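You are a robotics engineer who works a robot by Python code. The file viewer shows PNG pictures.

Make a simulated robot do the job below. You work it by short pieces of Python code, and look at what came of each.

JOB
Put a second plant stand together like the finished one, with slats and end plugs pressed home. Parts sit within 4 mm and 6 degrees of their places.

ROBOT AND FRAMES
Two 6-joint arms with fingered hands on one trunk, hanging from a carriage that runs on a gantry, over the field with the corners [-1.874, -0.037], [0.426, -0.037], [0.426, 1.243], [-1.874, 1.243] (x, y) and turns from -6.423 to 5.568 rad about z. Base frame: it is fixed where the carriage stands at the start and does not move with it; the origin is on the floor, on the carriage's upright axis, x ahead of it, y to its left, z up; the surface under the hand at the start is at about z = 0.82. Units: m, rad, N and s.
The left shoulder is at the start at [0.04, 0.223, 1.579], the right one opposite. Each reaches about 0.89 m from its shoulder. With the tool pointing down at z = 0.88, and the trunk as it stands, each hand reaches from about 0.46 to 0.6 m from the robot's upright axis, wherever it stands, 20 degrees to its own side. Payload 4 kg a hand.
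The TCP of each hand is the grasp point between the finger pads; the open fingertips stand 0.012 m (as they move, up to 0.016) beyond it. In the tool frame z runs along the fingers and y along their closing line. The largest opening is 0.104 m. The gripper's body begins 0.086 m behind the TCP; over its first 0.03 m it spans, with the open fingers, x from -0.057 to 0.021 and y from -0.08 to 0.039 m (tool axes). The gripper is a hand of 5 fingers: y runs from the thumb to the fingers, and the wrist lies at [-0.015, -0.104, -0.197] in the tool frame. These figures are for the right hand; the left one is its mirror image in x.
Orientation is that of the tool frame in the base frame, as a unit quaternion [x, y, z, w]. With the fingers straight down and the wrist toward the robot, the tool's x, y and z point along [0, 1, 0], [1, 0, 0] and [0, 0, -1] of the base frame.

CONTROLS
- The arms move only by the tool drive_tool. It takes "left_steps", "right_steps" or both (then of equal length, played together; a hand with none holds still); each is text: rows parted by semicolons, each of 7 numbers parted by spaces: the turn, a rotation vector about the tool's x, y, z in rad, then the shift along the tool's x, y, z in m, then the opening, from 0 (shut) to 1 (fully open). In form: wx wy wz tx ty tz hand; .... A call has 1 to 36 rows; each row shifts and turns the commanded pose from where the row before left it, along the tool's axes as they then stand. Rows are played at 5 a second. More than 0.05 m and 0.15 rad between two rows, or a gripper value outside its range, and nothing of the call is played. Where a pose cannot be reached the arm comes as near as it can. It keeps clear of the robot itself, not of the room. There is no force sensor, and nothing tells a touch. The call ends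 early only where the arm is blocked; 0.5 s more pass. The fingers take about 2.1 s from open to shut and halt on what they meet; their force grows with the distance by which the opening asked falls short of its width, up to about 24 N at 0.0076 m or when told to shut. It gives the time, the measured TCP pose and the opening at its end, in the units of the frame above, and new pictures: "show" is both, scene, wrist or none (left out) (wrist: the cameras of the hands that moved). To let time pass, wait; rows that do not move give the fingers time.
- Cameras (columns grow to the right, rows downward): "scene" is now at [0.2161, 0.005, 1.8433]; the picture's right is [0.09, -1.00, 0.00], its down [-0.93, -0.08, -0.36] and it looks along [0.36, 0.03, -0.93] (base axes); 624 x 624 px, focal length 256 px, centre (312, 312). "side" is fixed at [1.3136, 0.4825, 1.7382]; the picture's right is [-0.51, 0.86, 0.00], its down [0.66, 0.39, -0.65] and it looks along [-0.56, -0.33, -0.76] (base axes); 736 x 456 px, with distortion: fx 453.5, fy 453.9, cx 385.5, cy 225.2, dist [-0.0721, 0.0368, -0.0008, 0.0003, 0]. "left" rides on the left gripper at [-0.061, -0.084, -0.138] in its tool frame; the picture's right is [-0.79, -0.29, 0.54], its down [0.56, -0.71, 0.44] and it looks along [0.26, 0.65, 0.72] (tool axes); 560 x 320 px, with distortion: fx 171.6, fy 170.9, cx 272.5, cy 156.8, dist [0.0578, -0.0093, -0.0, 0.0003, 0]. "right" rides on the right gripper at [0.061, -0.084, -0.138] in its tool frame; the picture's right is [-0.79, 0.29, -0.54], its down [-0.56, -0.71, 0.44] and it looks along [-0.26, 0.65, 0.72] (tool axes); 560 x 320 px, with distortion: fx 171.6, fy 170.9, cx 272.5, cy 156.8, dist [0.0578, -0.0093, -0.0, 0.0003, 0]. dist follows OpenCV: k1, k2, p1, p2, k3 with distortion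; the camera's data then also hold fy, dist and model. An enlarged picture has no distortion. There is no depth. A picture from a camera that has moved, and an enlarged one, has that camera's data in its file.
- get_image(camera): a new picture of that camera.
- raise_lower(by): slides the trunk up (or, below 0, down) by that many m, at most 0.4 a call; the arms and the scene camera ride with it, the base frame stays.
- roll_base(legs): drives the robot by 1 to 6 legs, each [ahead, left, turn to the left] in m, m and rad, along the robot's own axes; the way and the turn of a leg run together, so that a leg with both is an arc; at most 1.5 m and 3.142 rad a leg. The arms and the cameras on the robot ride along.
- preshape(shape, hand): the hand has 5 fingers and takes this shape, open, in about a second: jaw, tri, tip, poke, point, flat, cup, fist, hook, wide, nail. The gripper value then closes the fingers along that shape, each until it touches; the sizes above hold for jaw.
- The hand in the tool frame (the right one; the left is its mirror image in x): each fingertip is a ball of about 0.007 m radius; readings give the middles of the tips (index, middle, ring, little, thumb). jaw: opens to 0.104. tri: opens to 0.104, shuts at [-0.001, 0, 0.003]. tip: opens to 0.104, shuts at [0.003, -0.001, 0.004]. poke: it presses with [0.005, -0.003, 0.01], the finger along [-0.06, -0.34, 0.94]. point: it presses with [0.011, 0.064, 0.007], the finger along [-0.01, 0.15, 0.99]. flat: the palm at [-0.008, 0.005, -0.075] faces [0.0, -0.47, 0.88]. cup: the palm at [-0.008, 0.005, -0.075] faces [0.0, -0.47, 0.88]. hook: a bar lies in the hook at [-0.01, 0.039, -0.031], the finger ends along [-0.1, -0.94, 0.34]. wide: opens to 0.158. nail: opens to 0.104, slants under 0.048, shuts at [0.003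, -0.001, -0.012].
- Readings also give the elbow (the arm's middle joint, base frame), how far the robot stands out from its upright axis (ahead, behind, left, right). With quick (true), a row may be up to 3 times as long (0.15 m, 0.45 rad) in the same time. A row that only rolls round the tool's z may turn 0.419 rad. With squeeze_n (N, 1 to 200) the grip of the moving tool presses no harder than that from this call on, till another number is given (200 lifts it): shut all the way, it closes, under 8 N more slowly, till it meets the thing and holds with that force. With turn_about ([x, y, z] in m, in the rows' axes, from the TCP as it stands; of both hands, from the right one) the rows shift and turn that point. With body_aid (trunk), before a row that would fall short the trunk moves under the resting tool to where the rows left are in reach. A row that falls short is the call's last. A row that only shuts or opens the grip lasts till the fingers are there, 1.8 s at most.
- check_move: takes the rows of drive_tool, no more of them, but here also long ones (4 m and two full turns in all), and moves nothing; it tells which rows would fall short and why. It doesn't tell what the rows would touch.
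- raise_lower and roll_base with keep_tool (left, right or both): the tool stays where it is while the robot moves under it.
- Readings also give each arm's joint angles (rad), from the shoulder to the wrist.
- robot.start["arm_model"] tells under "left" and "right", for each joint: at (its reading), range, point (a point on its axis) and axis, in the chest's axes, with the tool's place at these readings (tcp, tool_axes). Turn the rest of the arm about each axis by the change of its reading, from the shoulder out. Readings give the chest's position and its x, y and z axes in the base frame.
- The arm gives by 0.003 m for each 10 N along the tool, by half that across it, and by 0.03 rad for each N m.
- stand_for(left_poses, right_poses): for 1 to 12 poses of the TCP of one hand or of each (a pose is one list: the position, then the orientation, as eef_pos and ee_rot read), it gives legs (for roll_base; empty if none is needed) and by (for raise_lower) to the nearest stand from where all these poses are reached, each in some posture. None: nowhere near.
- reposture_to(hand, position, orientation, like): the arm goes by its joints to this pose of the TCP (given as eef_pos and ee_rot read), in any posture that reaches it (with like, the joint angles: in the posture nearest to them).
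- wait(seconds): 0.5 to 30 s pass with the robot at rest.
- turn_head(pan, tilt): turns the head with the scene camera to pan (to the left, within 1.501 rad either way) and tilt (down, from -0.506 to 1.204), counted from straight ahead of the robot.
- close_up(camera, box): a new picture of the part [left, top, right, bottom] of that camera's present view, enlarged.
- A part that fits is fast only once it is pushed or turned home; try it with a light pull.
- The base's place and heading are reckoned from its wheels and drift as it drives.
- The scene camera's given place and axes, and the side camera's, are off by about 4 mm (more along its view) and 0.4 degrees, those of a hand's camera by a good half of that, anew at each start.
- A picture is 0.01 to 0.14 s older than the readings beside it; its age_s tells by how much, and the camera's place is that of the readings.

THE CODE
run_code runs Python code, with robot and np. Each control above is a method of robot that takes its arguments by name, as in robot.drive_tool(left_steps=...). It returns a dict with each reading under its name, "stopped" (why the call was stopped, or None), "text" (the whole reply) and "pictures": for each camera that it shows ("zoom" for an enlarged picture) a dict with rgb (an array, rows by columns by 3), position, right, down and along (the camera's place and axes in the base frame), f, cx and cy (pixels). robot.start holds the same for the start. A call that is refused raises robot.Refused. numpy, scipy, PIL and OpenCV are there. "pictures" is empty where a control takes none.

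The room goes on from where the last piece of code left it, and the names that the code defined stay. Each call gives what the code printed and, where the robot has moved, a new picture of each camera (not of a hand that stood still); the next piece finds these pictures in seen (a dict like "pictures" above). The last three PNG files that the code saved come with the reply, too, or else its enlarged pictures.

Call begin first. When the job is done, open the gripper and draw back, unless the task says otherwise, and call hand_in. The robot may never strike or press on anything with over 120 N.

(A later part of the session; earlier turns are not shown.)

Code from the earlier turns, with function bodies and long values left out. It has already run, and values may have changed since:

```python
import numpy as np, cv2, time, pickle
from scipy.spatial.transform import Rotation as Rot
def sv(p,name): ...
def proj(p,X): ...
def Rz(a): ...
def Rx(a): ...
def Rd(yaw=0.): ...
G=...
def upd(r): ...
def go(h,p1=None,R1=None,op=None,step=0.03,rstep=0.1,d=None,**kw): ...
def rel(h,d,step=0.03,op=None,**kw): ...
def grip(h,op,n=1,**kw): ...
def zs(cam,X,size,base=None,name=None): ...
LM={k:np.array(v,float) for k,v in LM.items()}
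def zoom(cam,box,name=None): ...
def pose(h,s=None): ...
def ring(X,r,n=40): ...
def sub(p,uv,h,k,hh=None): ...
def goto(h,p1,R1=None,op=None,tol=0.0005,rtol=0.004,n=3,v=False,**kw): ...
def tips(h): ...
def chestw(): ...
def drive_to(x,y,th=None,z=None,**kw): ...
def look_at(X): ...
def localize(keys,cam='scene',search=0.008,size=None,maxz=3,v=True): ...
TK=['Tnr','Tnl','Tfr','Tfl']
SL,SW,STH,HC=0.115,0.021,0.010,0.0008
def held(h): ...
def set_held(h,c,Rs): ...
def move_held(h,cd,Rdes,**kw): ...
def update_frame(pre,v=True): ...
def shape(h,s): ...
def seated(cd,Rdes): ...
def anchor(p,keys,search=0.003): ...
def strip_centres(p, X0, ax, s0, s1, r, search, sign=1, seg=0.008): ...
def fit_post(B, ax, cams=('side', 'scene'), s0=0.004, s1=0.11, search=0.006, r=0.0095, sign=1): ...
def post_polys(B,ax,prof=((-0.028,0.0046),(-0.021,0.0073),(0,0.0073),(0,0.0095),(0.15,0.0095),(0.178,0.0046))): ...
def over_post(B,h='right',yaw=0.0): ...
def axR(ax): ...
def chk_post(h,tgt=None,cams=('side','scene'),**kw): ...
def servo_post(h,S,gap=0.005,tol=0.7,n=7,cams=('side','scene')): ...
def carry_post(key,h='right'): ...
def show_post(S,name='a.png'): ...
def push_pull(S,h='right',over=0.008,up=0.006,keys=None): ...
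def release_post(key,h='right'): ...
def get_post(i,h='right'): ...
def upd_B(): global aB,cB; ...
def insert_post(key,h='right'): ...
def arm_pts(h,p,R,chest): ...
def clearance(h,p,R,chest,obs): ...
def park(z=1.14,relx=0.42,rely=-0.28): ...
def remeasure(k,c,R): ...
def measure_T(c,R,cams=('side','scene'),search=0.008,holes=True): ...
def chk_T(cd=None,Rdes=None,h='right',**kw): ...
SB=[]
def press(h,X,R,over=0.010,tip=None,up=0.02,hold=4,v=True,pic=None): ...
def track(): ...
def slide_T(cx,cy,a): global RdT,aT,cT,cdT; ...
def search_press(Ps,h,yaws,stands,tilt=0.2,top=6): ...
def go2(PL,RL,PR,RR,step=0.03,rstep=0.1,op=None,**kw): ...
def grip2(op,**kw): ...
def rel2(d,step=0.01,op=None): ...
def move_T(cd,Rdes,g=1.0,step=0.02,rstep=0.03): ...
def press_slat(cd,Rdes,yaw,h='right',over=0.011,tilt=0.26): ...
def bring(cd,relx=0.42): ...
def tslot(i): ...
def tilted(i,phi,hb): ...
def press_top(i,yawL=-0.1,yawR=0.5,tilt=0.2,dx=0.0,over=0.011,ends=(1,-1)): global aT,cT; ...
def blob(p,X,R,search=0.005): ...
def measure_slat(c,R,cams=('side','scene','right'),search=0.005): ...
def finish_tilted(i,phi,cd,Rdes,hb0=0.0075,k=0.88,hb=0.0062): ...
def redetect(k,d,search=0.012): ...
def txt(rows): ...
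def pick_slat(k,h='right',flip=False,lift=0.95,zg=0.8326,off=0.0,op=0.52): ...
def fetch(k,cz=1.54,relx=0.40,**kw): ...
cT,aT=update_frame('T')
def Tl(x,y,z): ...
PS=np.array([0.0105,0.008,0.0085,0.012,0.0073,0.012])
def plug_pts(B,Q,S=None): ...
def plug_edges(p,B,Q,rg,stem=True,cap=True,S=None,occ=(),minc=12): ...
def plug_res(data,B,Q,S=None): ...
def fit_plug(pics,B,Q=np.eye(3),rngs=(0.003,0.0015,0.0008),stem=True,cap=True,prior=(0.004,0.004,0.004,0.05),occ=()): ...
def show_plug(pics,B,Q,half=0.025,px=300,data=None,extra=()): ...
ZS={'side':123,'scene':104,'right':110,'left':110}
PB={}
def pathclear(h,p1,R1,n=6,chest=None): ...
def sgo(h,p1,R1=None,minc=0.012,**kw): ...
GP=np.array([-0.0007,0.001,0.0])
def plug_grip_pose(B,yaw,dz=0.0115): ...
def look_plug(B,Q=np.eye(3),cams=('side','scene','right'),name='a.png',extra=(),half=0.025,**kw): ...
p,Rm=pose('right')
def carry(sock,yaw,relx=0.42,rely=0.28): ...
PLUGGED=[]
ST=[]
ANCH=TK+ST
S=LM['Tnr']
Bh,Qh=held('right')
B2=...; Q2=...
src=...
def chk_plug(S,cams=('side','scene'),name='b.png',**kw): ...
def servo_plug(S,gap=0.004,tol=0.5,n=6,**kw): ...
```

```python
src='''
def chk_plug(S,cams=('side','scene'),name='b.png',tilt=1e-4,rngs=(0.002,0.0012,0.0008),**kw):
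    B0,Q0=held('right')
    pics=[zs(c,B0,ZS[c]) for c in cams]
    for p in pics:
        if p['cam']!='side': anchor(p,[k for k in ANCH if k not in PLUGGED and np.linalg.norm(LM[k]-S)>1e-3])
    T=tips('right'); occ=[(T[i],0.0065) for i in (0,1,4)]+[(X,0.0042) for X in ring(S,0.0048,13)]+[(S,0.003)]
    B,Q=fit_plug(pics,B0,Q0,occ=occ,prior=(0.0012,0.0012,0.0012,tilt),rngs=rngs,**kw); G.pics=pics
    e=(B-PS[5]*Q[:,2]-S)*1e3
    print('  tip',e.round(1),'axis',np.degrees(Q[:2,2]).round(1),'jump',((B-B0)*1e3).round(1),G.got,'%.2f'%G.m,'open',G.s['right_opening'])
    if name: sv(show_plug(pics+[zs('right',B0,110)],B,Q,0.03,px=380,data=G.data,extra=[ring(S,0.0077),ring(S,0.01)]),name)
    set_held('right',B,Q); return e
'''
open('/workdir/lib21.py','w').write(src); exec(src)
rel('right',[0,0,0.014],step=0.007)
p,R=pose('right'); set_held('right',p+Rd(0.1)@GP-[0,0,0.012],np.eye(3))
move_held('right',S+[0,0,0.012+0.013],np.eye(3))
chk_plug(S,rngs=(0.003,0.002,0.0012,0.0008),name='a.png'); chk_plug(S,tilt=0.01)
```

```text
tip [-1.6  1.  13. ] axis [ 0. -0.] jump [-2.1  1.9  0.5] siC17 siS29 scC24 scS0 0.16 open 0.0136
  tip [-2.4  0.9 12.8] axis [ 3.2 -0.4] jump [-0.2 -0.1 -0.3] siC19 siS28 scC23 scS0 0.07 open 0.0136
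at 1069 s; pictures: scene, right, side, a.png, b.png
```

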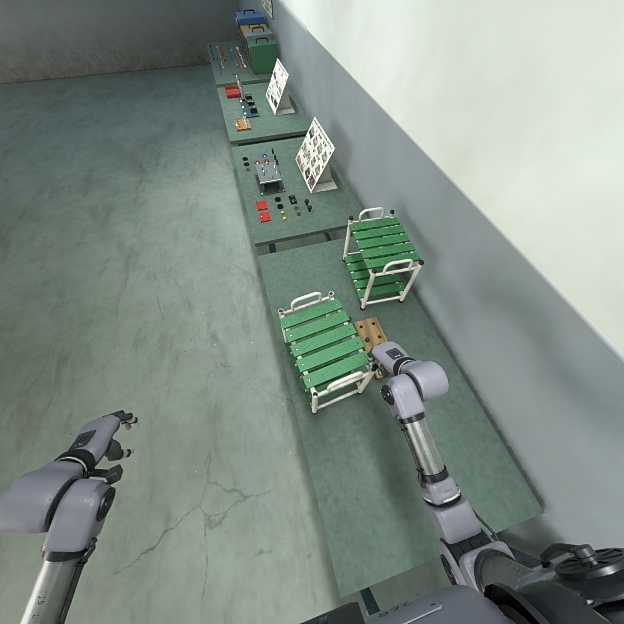

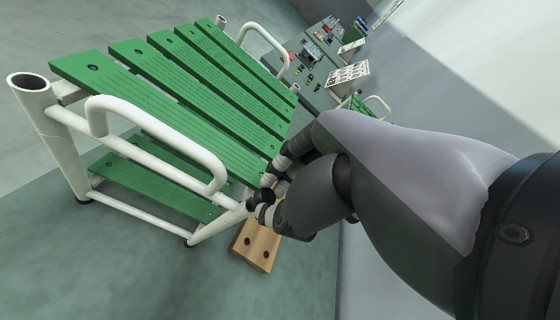

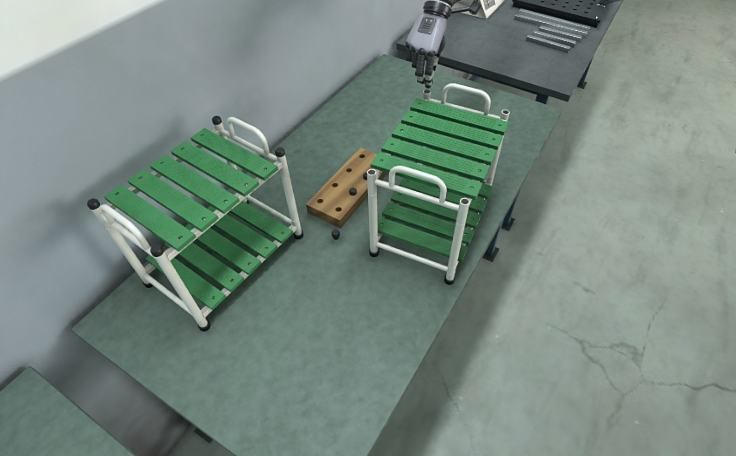

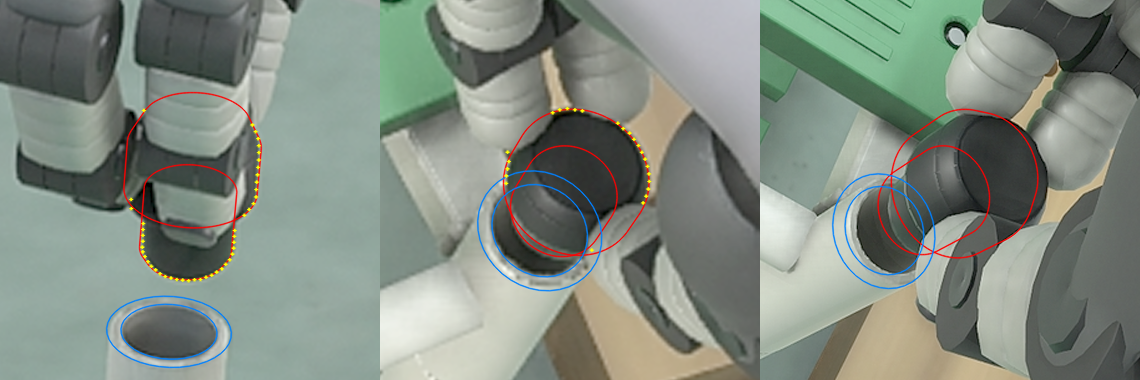

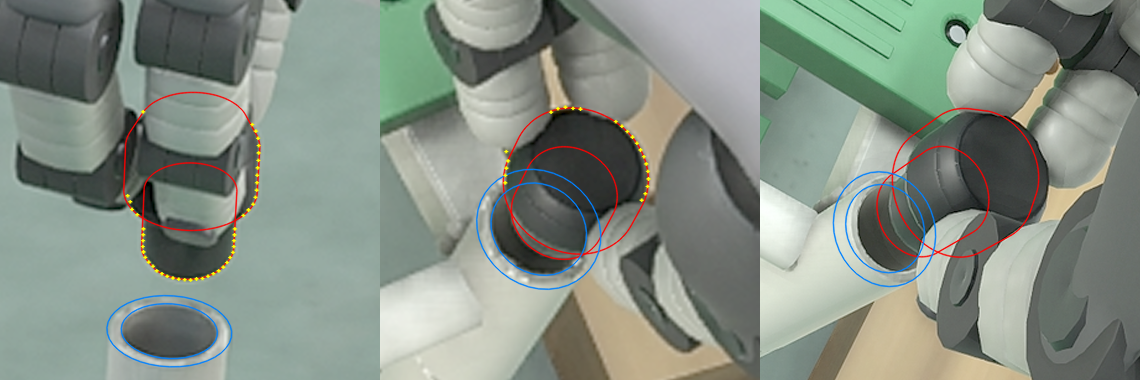

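```python
def straighten(gain=1.0):
    B,Q=held('right'); ax=Q[:,2]; tipp=B-PS[5]*ax; Q2=Rot.from_rotvec(gain*np.cross(ax,[0,0,1])).as_matrix()@Q
    move_held('right',tipp+PS[5]*Q2[:,2],Q2)
straighten(1.2); chk_plug(S,tilt=0.01,name=None)
print(servo_plug(S,gap=0.009,n=3,tol=0.6,name=None))
print(servo_plug(S,gap=0.003,n=3,tol=0.5))
```

```text
tip [-2.4  1.5 11.8] axis [-0.1  0.2] jump [ 0.8  0.1 -1.3] siC19 siS29 scC23 scS0 0.09 open 0.0136
  tip [-0.8  0.4  9.6] axis [-0.1  0.2] jump [ 0.6 -1.3  1.3] siC17 siS20 scC21 scS0 0.14 open 0.0136
  tip [-1.   0.5  9.2] axis [-0.1  0.2] jump [-0.1  0.2 -0.5] siC17 siS19 scC20 scS0 0.10 open 0.0136
  tip [0.  0.4 9.3] axis [-0.1  0.2] jump [-0.2  0.1  0.3] siC16 siS18 scC21 scS0 0.10 open 0.0141
True
  tip [-0.3 -0.5  2.7] axis [-0.1  0.2] jump [0.4 0.7 0.1] siC17 siS9 scC17 scS0 0.08 open 0.0145
  tip [0.  0.4 2.9] axis [-0.1  0.2] jump [-0.5  0.3 -0.5] siC17 siS8 scC21 scS0 0.16 open 0.0145
True
at 1073 s; pictures: scene, right, side, b.png
```

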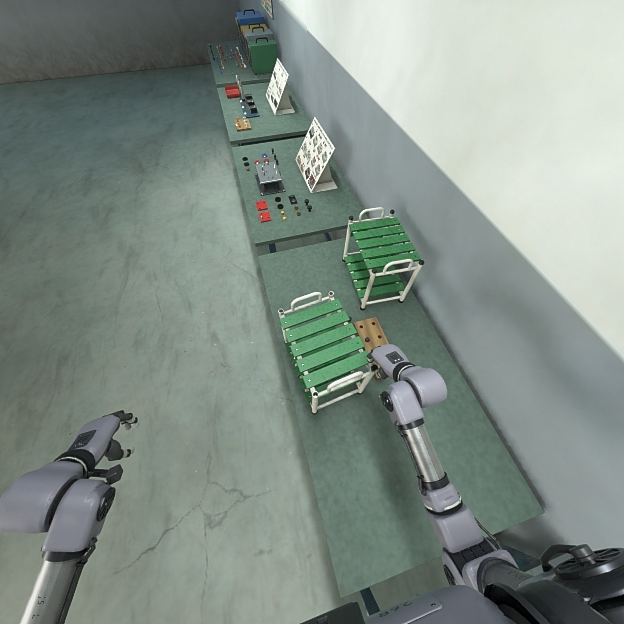

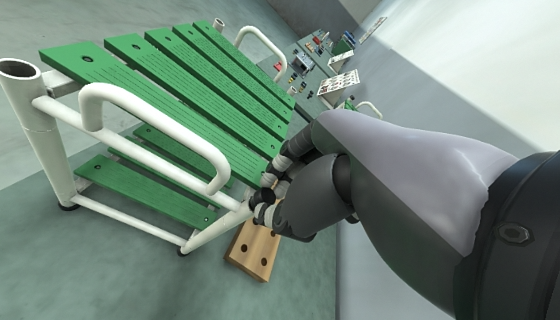

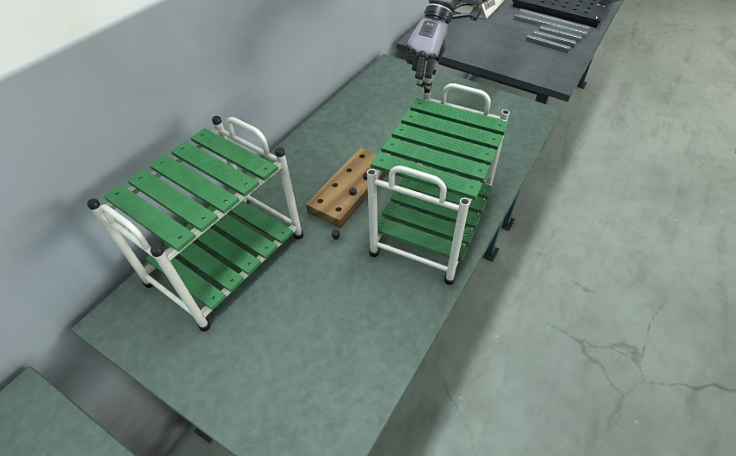

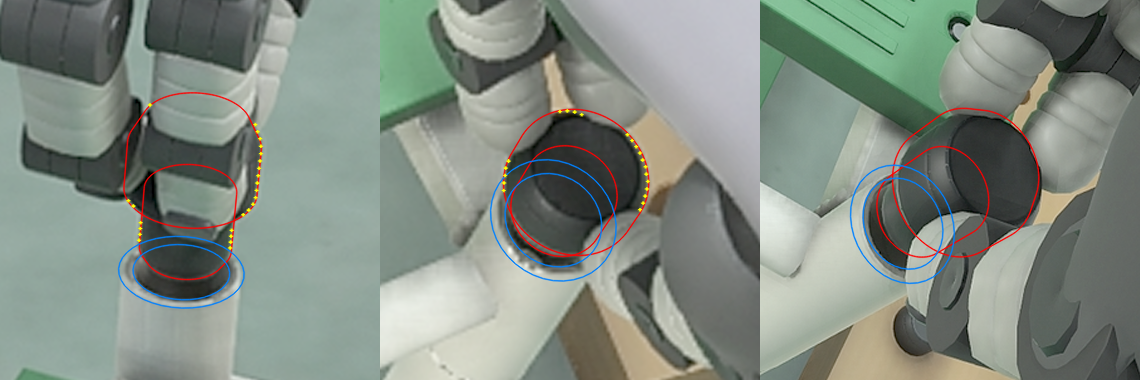

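```python
rel('right',[0,-0.0002,-0.008],step=0.002); e=chk_plug(S,name='a.png',stem=False)
if np.linalg.norm(e[:2])<1.5 and e[2]<-3.5:
    rel('right',[-0.3e-3*e[0],-0.3e-3*e[1],-0.0115-e[2]*1e-3],step=0.002); e=chk_plug(S,stem=False)
```

```text
tip [ 0.2  0.  -5.9] axis [-0.1  0.2] jump [-1.  -0.6 -0.7] siC18 scC26 0.15 open 0.0123
  tip [  0.5  -0.2 -11.1] axis [-0.1  0.2] jump [1.6 0.6 0.2] siC17 scC35 0.08 open 0.0122
at 1075 s; pictures: scene, right, side, a.png, b.png
```

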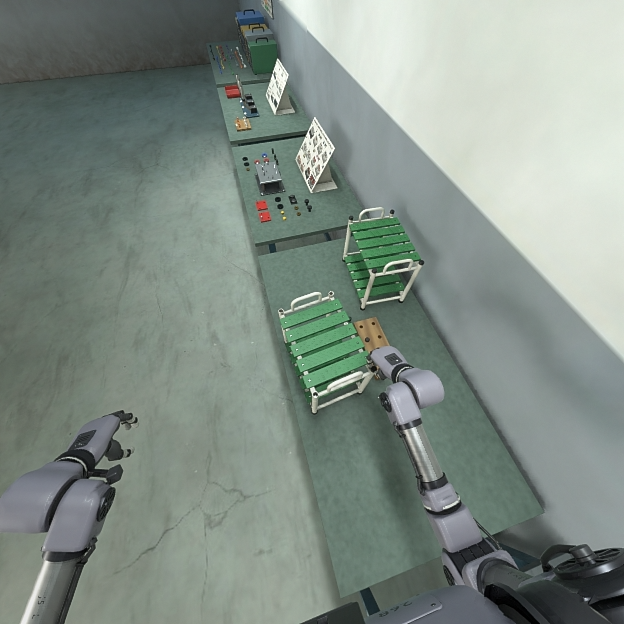

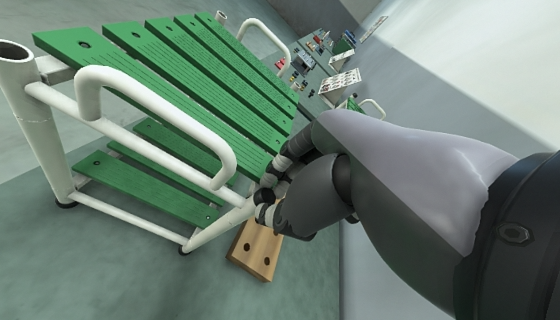

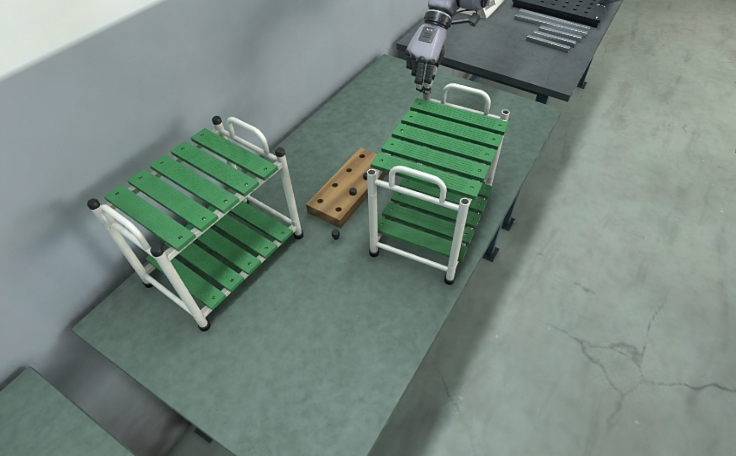

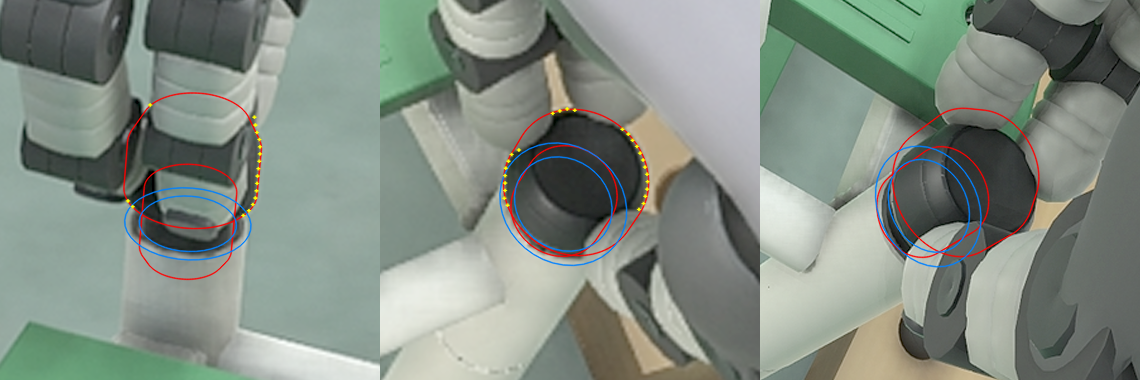

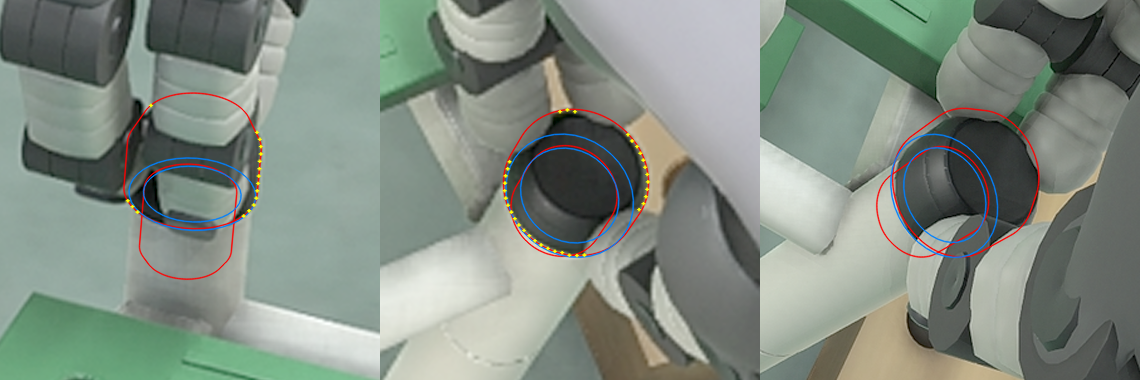

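```python
def fit_placed(sock,cams=('side','scene'),name='a.png',dz=0.0005):
    S=LM[sock]; pics=[zs(c,S,ZS[c]) for c in cams]
    for p in pics:
        if p['cam']!='side': anchor(p,[k for k in ANCH if k not in PLUGGED and k!=sock])
    B,Q=fit_plug(pics,S+[0,0,dz],stem=False,prior=(0.0005,0.0005,0.003,1e-4),rngs=(0.002,0.0012,0.0008))
    print(sock,'plug offset',((B-S)*1e3).round(2),G.got,'%.2f'%G.m); G.pics=pics
    im=show_plug(pics,B,Q,0.025,px=380,data=G.data)
    if name: sv(im,name)
    return (B-S)*1e3,im
grip('right',0.3); grip('right',0.3); rel('right',[0,0,0.02],step=0.007); rel('right',[0,0,0.04]); PLUGGED.append('Tnr')
e,im0=fit_placed('Tnr')
```

```text
Tnr plug offset [0.19 0.23 0.38] siC60 scC60 0.13
at 1079 s; pictures: scene, right, side, a.png
```

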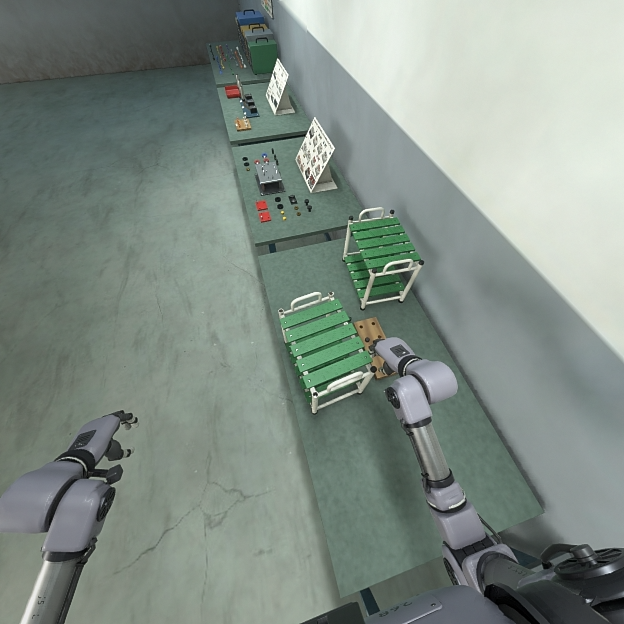

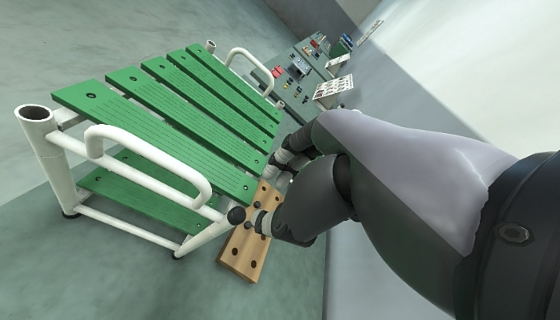

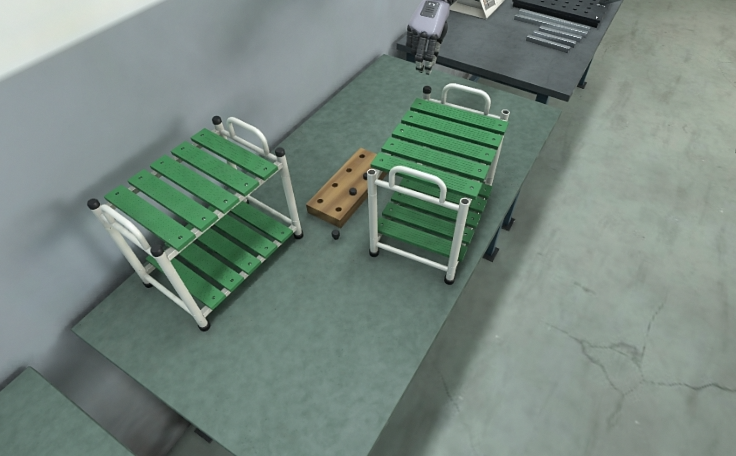

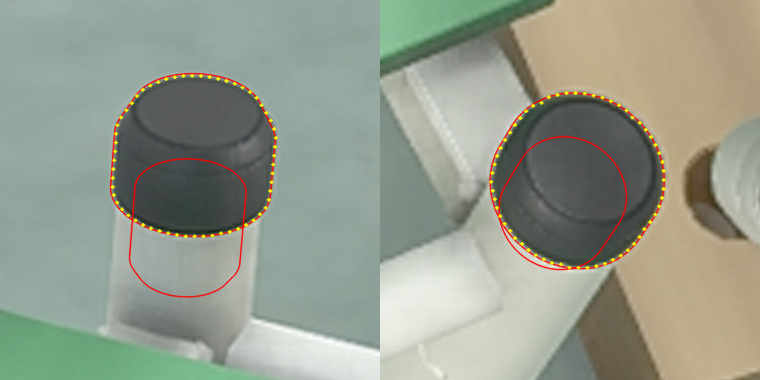

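```python
def press_plug(sock,yaw,over=0.011,tilt=0.26):
    S=LM[sock]; R=Rd(yaw)@Rx(-tilt); X=S+[0,0,0.0115]-0.001*(Rz(yaw)@[1,0,0]); pic=[]
    p,_=pose('right'); go('right',[p[0],p[1],max(p[2],1.175)])
    shape('right','poke'); G.op['right']=0.0; grip('right',0.0,squeeze_n=200)
    go('right',X+[0,0,0.065],R,rstep=0.12)
    ok=press('right',X,R,over=over,pic=pic); rel('right',[0,0,0.04])
    e,im=fit_placed(sock,name=None)
    sv(np.hstack([cv2.resize(pic[0],(380,380)),im]),'a.png'); return ok
press_plug('Tnr',0.1); cT,aT=update_frame('T')
```

```text
press dev [ 1.9  0.2 -0.6] F~35 tip [0.0049, -0.0024, 0.0017] []
Tnr plug offset [ 0.28 -0.08  0.43] siC60 scC60 0.11
frame T ['Tnl', 'Tfr', 'Tfl'] moved [0.1 0. ] 0.0003 res 0.24
at 1088 s; pictures: scene, right, side, a.png
```

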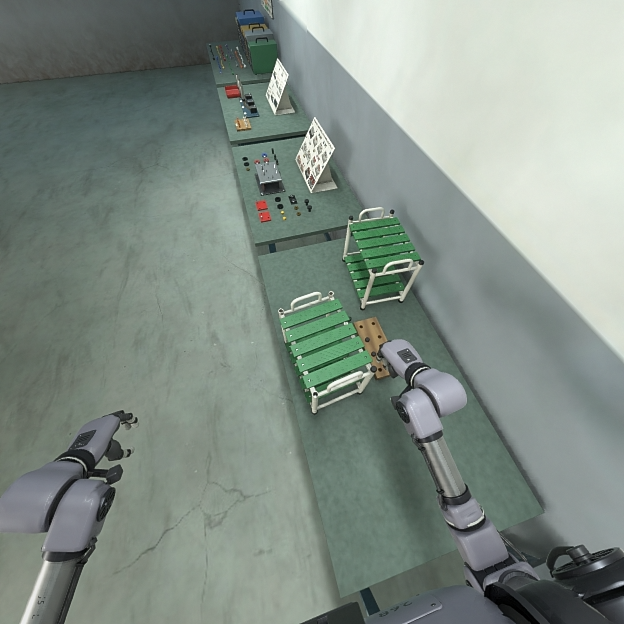

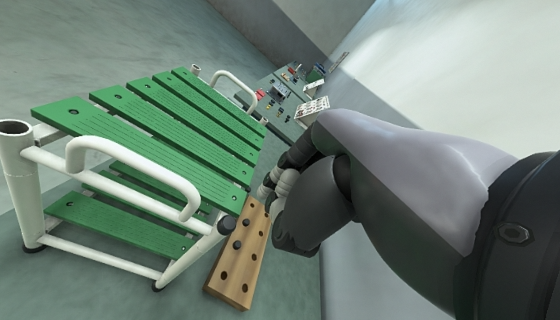

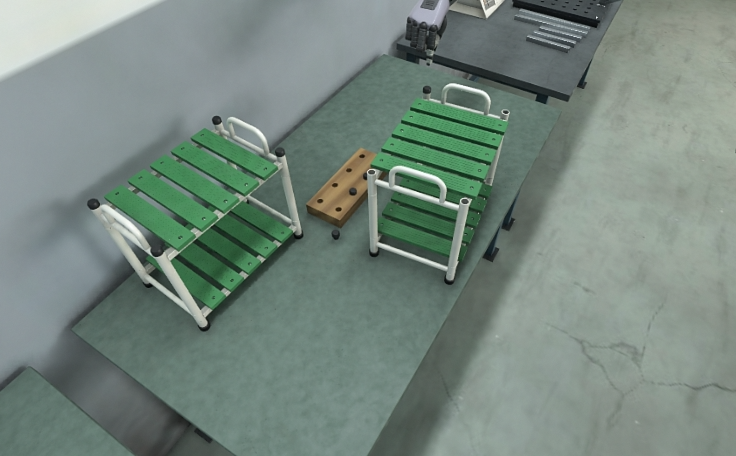

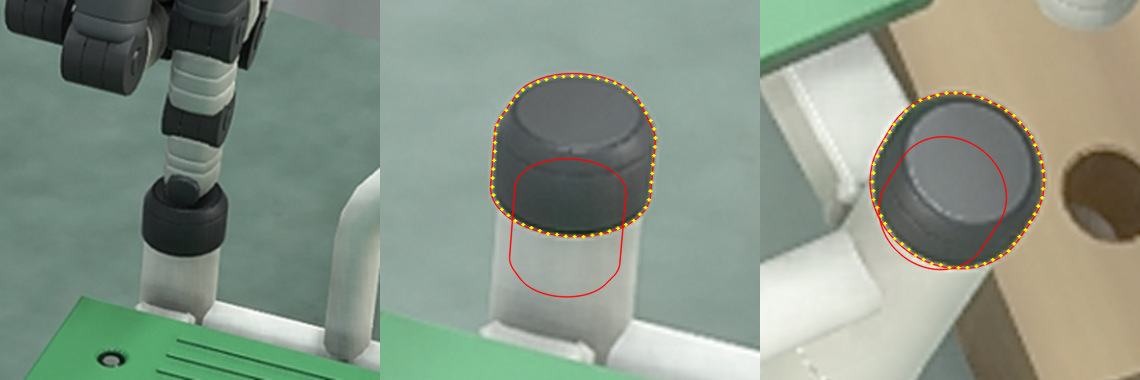

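```python
def pull_plug(sock,yaw,sq=1.2):
    S=LM[sock]; P,R=plug_grip_pose(S,yaw,dz=0.008)
    go('right',P+[0,0,0.06],R,rstep=0.12); shape('right','tri'); grip('right',0.3); grip('right',0.3)
    goto('right',P+[0,0,0.016],R,n=2,tol=0.001,rtol=0.01,step=0.02); goto('right',P,R,n=1,step=0.005)
    grip('right',0,squeeze_n=sq)
    for i in range(4):
        o=G.s['right_opening']; grip('right',0)
        if abs(G.s['right_opening']-o)<0.0004 and o<0.023: break
    z0=pose('right')[0][2]; print('open',G.s['right_opening'],((tips('right')[[0,1,4]]-S)*1e3).round(1).tolist())
    set_held('right',S+[0,0,0.0004],np.eye(3)); chk_plug(S,stem=False,name=None); im0=show_plug(G.pics,S,np.eye(3),0.025,px=300)
    rel('right',[0,0,0.005],step=0.001); print('rose',(pose('right')[0][2]-z0)*1e3,'open',G.s['right_opening'])
    set_held('right',S+[0,0,0.002],np.eye(3)); e=chk_plug(S,stem=False,name=None,rngs=(0.003,0.002,0.0012,0.0008)); im1=show_plug(G.pics,S,np.eye(3),0.025,px=300)
    sv(np.vstack([im0,im1]),'b.png')
    if e[2]>-10.5: rel('right',[0,0,-0.004],step=0.001)
    grip('right',0.3,squeeze_n=10); grip('right',0.3); rel('right',[0,0,0.02],step=0.007); rel('right',[0,0,0.04])
    return e[2]+12
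print('plug rose',pull_plug('Tnr',0.1))
e,im0=fit_placed('Tnr')
```

```text
open 0.0162 [[13.1, 8.5, 5.1], [13.9, -8.7, 4.9], [-17.6, -1.4, 4.6]]
  tip [  0.2  -0.  -11.5] axis [0. 0.] jump [ 0.2 -0.   0.1] siC16 scC41 0.17 open 0.0162
rose 4.4999999999999485 open 0.0162
  tip [ -0.   -0.1 -11.3] axis [0. 0.] jump [-0.  -0.1 -1.3] siC16 scC49 0.19 open 0.0162
plug rose 0.7064318496361359
Tnr plug offset [ 0.12 -0.05  0.4 ] siC60 scC60 0.13
at 1101 s; pictures: scene, right, side, b.png, a.png
```

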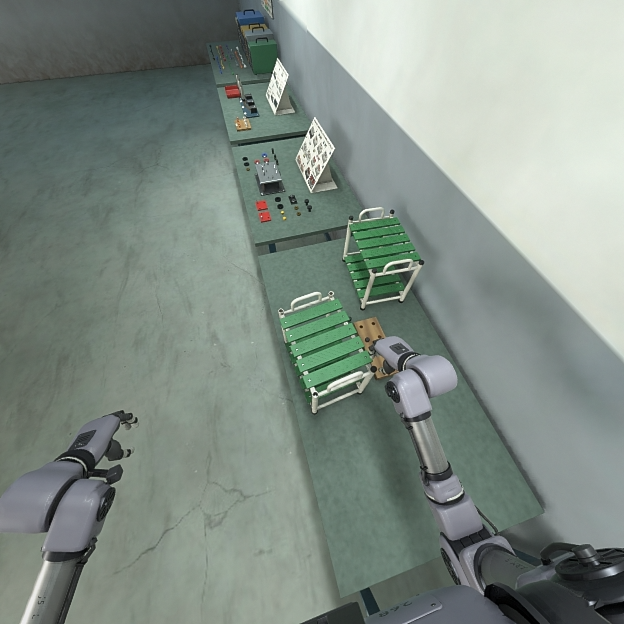

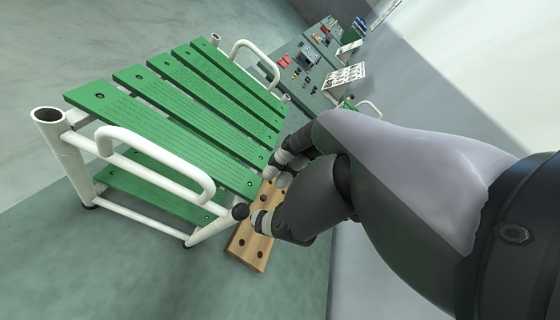

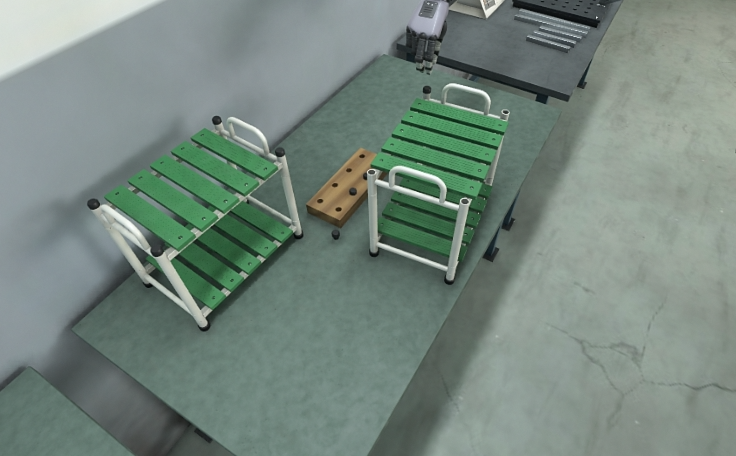

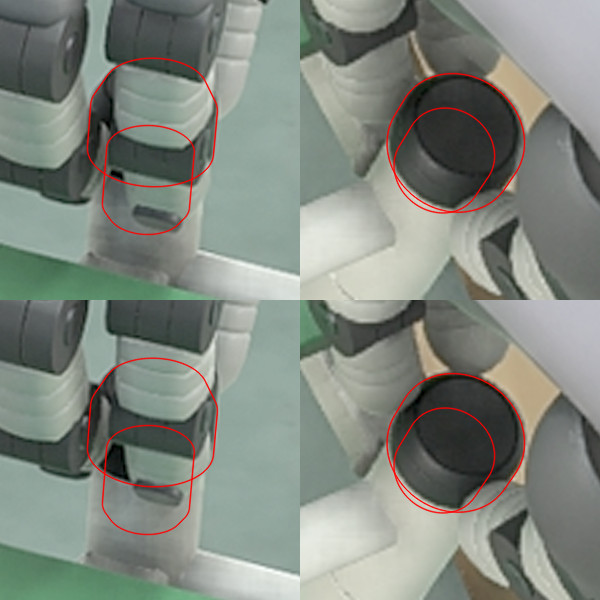

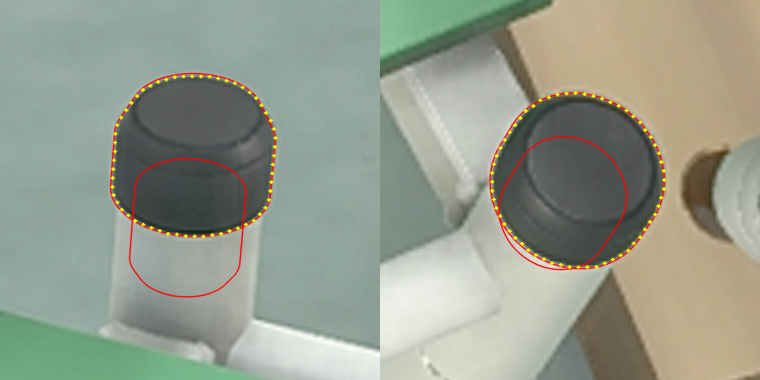

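```python
def over_plug(k,yaw=0.6,relx=0.45,rely=0.26):
    B=PB[k]; P,R=plug_grip_pose(B,yaw)
    p,_=pose('right'); go('right',[p[0],p[1],max(p[2],1.195)]); ch,_=chestw()
    go('right',[ch[0]+relx,ch[1]-rely,1.2],R,rstep=0.12)
    shape('right','tri'); grip('right',0.32,squeeze_n=10)
    drive_to(B[0]-relx,B[1]+rely,0)
    sgo('right',[P[0],P[1],1.14],R,n=1)
    drive_to(B[0]-relx,B[1]+rely,0,z=1.54); look_at(B+[0.05,0.1,0.1])
    localize([k for k in TK if k not in PLUGGED]+ST,maxz=1)
    sgo('right',P+[0,0,0.03],R,n=2,tol=0.001,rtol=0.008)
    B1,Q1=look_plug(B,stem=(k=='d'),cams=('scene','right'),prior=(0.004,0.004,0.0005,1e-4))
    return B1
def take_plug(B,yaw=0.6,dz=0.0115):
    P,R=plug_grip_pose(B,yaw,dz)
    goto('right',P+[0,0,0.008],R,n=2,tol=0.001,rtol=0.008,step=0.012)
    e=pose('right')[0]-P; rel('right',-e*[0.5,0.5,1],step=0.003); print((pose('right')[0]-P)*1e3)
    grip('right',0,squeeze_n=10); grip('right',0)
    print('open',G.s['right_opening'],((tips('right')[[0,1,4]]-B)*1e3).round(1).tolist())
    if not 0.010<G.s['right_opening']<0.021: return False
    set_held('right',B,np.eye(3))
    rel('right',[0,0,0.036],step=0.004)
    B2,Q2=look_plug(*held('right'),stem=True,cams=('scene','right'),name='b.png',prior=(0.0015,0.0015,0.0015,0.01),half=0.03); print('open',G.s['right_opening'])
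    return 0.010<G.s['right_opening']<0.021
ANCH=[k for k in ANCH if k not in PLUGGED]
B1=over_plug('b')
if np.linalg.norm(B1[:2]-PB['b'][:2])<0.002: print(take_plug(np.r_[B1[:2],0.8548]))
```

```text
localize ['Tfr', 'Tfl', 'sT1L', 'sT2L', 'sT2R', 'sT3L', 'sT3R', 'sT4L', 'sT4R'] shift mm [0.3 0.3] rot -0.0004 res max 0.31 off [-0.001   0.0012 -0.0005]
  plug [ 0.5409 -0.0354  0.8551] d [-0.7  0.9 -0.1] axis [-0.  0.] scC60 riC52 0.15
[ 1.1409 -0.0705  1.8   ]
open 0.0104 [[5.9, 12.9, 10.5], [16.3, -1.9, 9.7], [-13.5, -9.5, 9.8]]
  plug [ 0.5425 -0.0378  0.8831] d [ 2.4 -1.8 -6.1] axis [-0.4  9.3] scC12 scS0 riC11 riS7 0.18
open 0.0106
True
at 1117 s; pictures: scene, right, left, side, a.png, b.png
```

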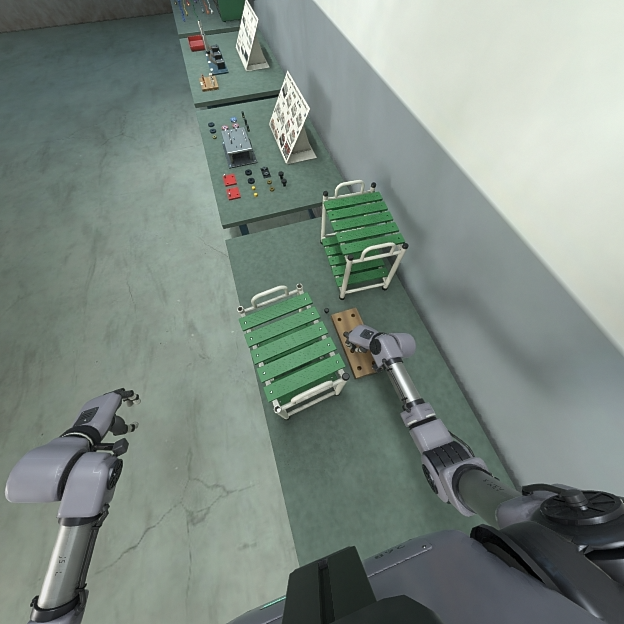

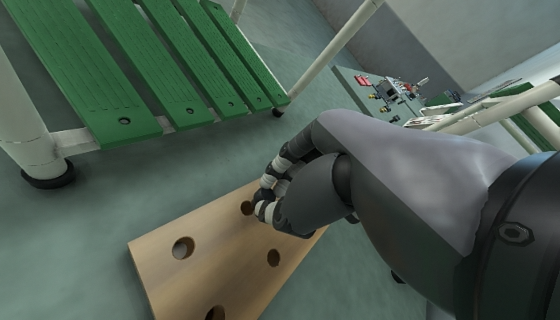

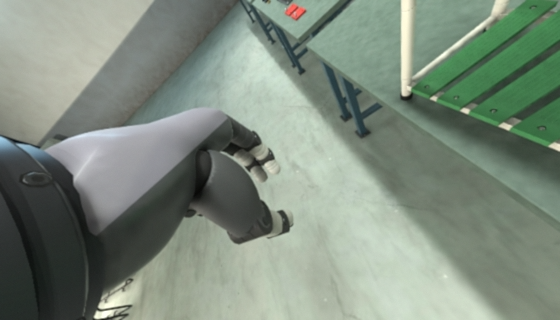

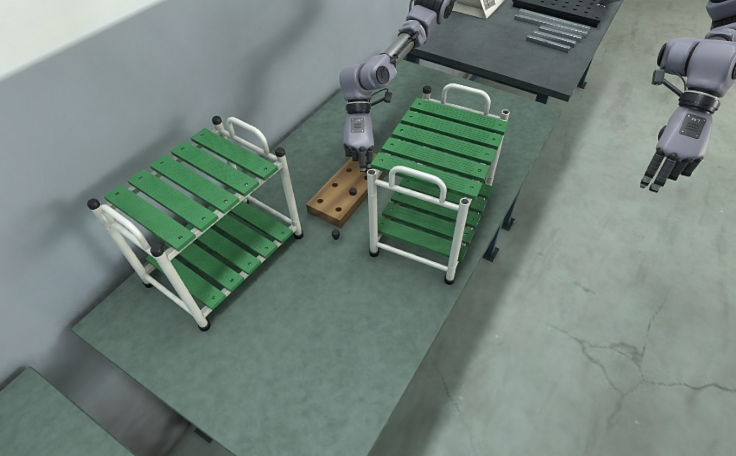

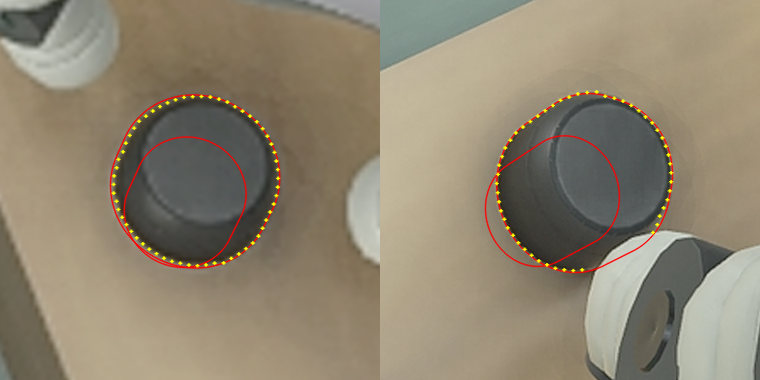

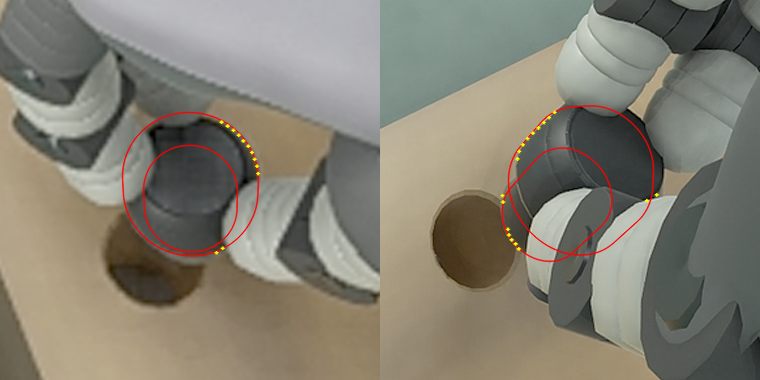

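```python
box=[215,168,309,222]
z0=zoom('right',box)['rgb']; upd(robot.wait(seconds=4)); z1=zoom('right',box)['rgb']; print(G.s['right_opening'])
zz=zs('side',held('right')[0],123); Bh=held('right')[0]
s_=cv2.resize(sub(zz,proj(zz,Bh)[0],60,3)['rgb'],(z0.shape[0],z0.shape[0]))
sv(np.clip(255*(np.hstack([z0,z1,s_])/255.)**0.7,0,255).astype(np.uint8),'a.png')
```

```text
0.0103
at 1121 s; pictures: scene, side, a.png
```

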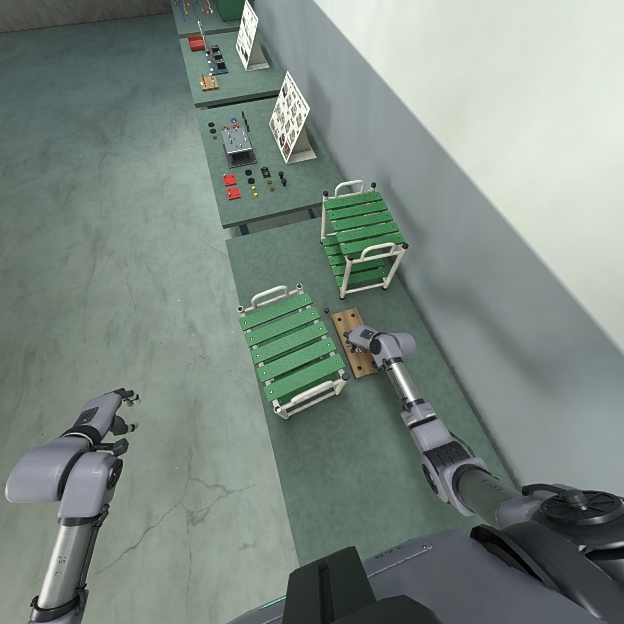

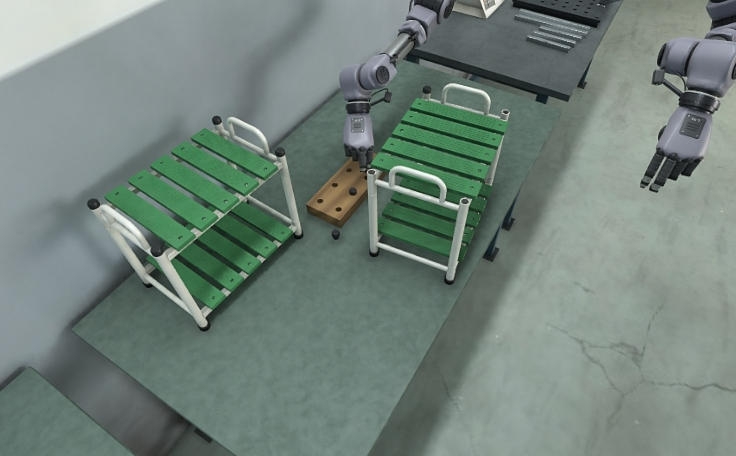

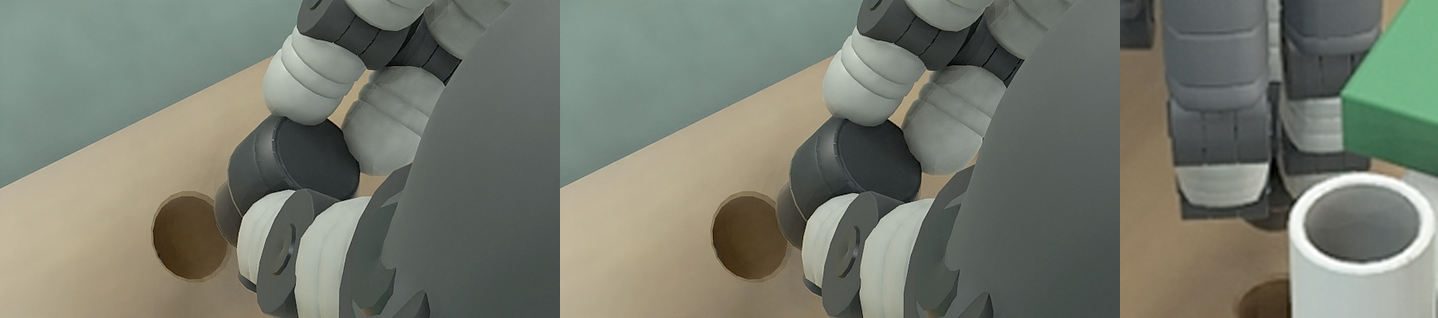

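```python
def carry(sock,yaw,relx=0.42,rely=0.28):
    p,R=pose('right'); sgo('right',[p[0],p[1],1.11],R,n=1,step=0.025); print('open',G.s['right_opening'])
    S=LM[sock]; ch,_=chestw()
    upd(robot.raise_lower(by=1.62-ch[2])); ch,_=chestw()
    go('right',[ch[0]+relx,ch[1]-rely,1.195],Rd(yaw)@Rx(-0.045))
    drive_to(S[0]-relx,S[1]+rely,0); look_at(cT); print('open',G.s['right_opening'])
    localize([k for k in TK if k not in PLUGGED]+ST,maxz=2)
carry('Tfr',0.1)
S=LM['Tfr']; p,R=pose('right'); set_held('right',p+Rd(0.1)@GP-[0,0,0.0145],np.eye(3))
move_held('right',S+[0,0,0.012+0.015],np.eye(3),step=0.02)
chk_plug(S,rngs=(0.003,0.002,0.0012,0.0008),name='a.png',tilt=0.01); chk_plug(S,tilt=0.02)
```

```text
open 0.0104
open 0.0104
localize ['Tfr', 'Tfl', 'sT2L', 'sT2R', 'sT3R', 'sT4R', 'Tnl', 'sT0L', 'sT1R'] shift mm [0.1 0.4] rot -0.0001 res max 0.53 off [-0.001   0.0016 -0.0006]
  tip [-3.1 -0.7 14. ] axis [9.1 0.9] jump [-1.4 -0.6  1.9] siC15 siS12 scC12 scS0 0.08 open 0.0104
  tip [-3.2 -0.8 13.8] axis [9.4 1.8] jump [-0.   0.  -0.2] siC15 siS13 scC12 scS0 0.06 open 0.0104
at 1131 s; pictures: scene, right, left, side, a.png, b.png
```

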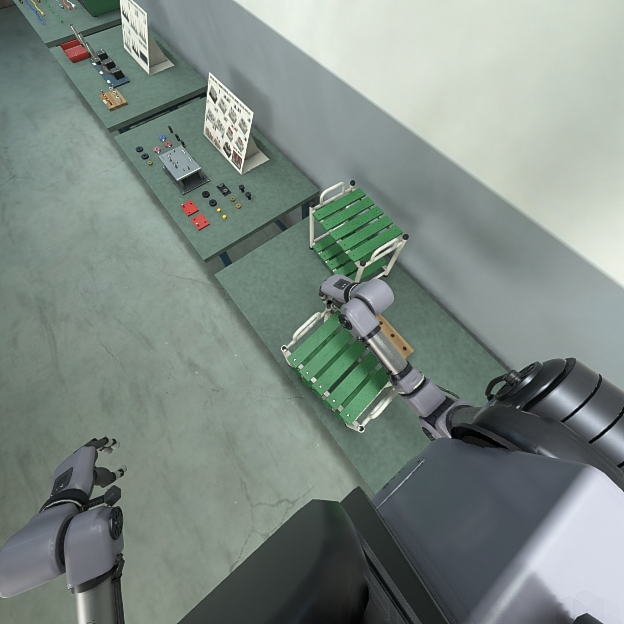

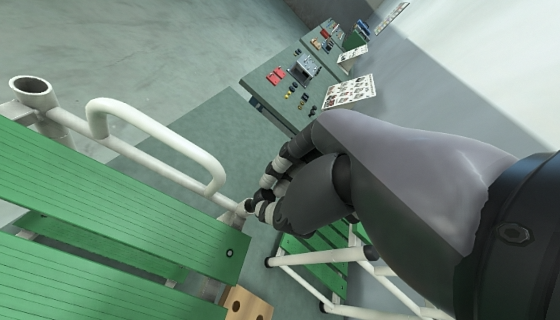

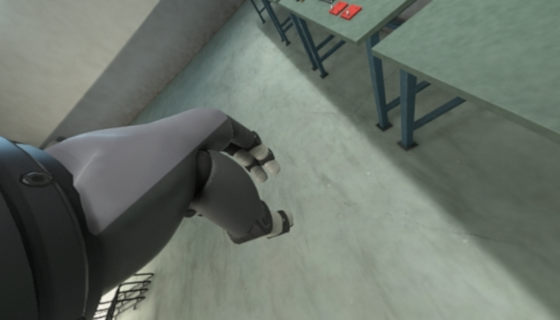

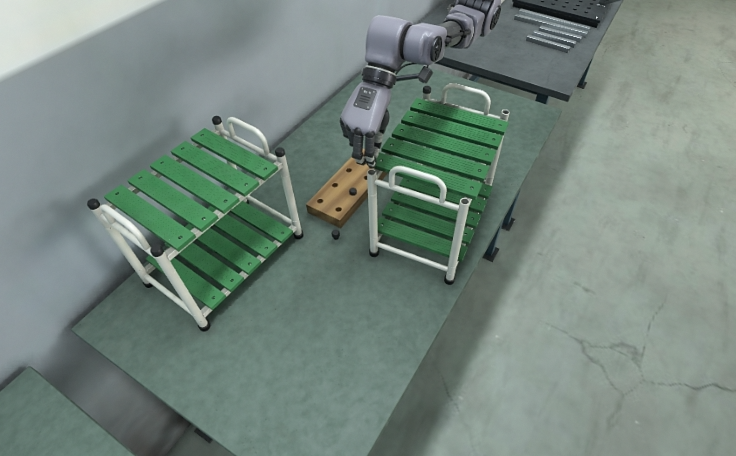

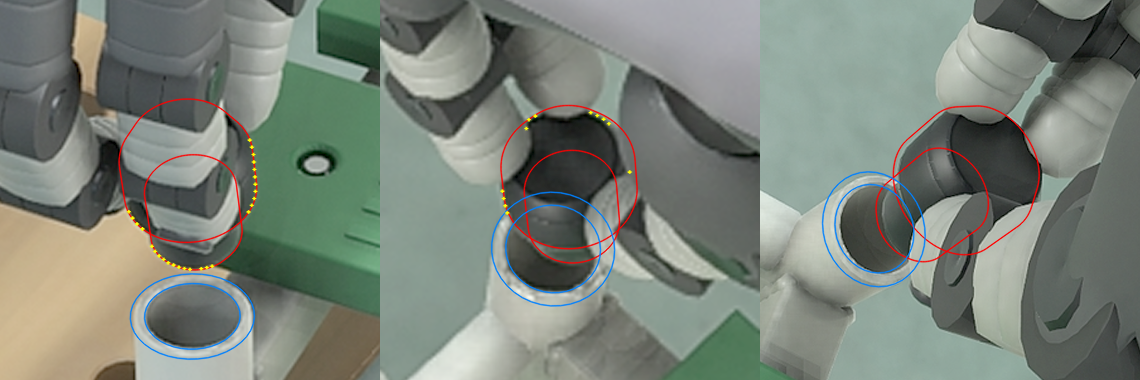

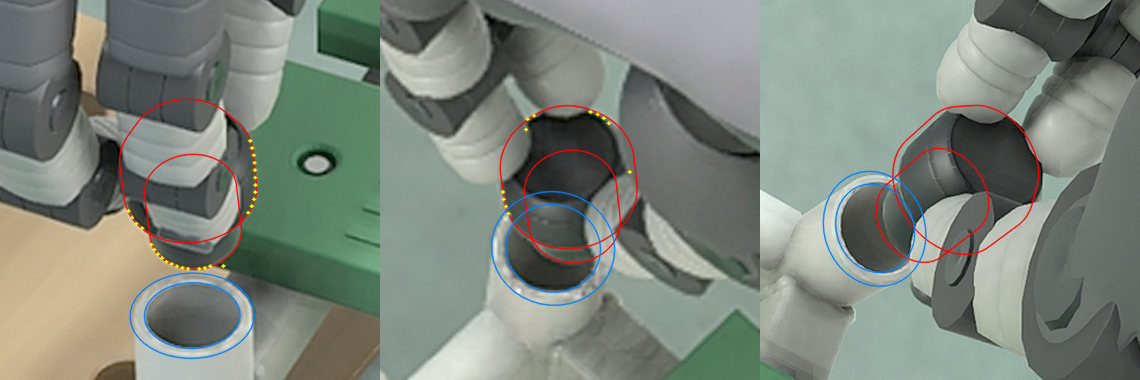

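```python
straighten(1.0); chk_plug(S,tilt=0.01,name='a.png')
print(servo_plug(S,gap=0.009,n=3,tol=0.6,name=None))
print(servo_plug(S,gap=0.003,n=3,tol=0.5))
```

```text
tip [-2.9 -1.7 14.4] axis [0.3 1.5] jump [ 0.3 -0.2 -1.6] siC16 siS18 scC16 scS0 0.14 open 0.0104
  tip [-1.1 -0.1  9.1] axis [0.3 1.5] jump [-1.   1.8 -0.6] siC17 siS5 scC23 scS0 0.26 open 0.0104
  tip [-1.2 -0.3  8.7] axis [0.3 1.5] jump [-0.  -0.2 -0.5] siC16 siS6 scC24 scS0 0.25 open 0.0104
  tip [-0.5  0.4  9. ] axis [0.2 1.6] jump [ 1.4 -0.7  1.7] siC14 siS4 scC19 scS0 0.30 open 0.0104
True
  tip [ 0.2 -0.2  2.7] axis [0.3 1.5] jump [-0.1  0.2 -1.5] siC12 siS1 scC21 scS0 0.19 open 0.0104
True
at 1134 s; pictures: scene, right, side, a.png, b.png
```

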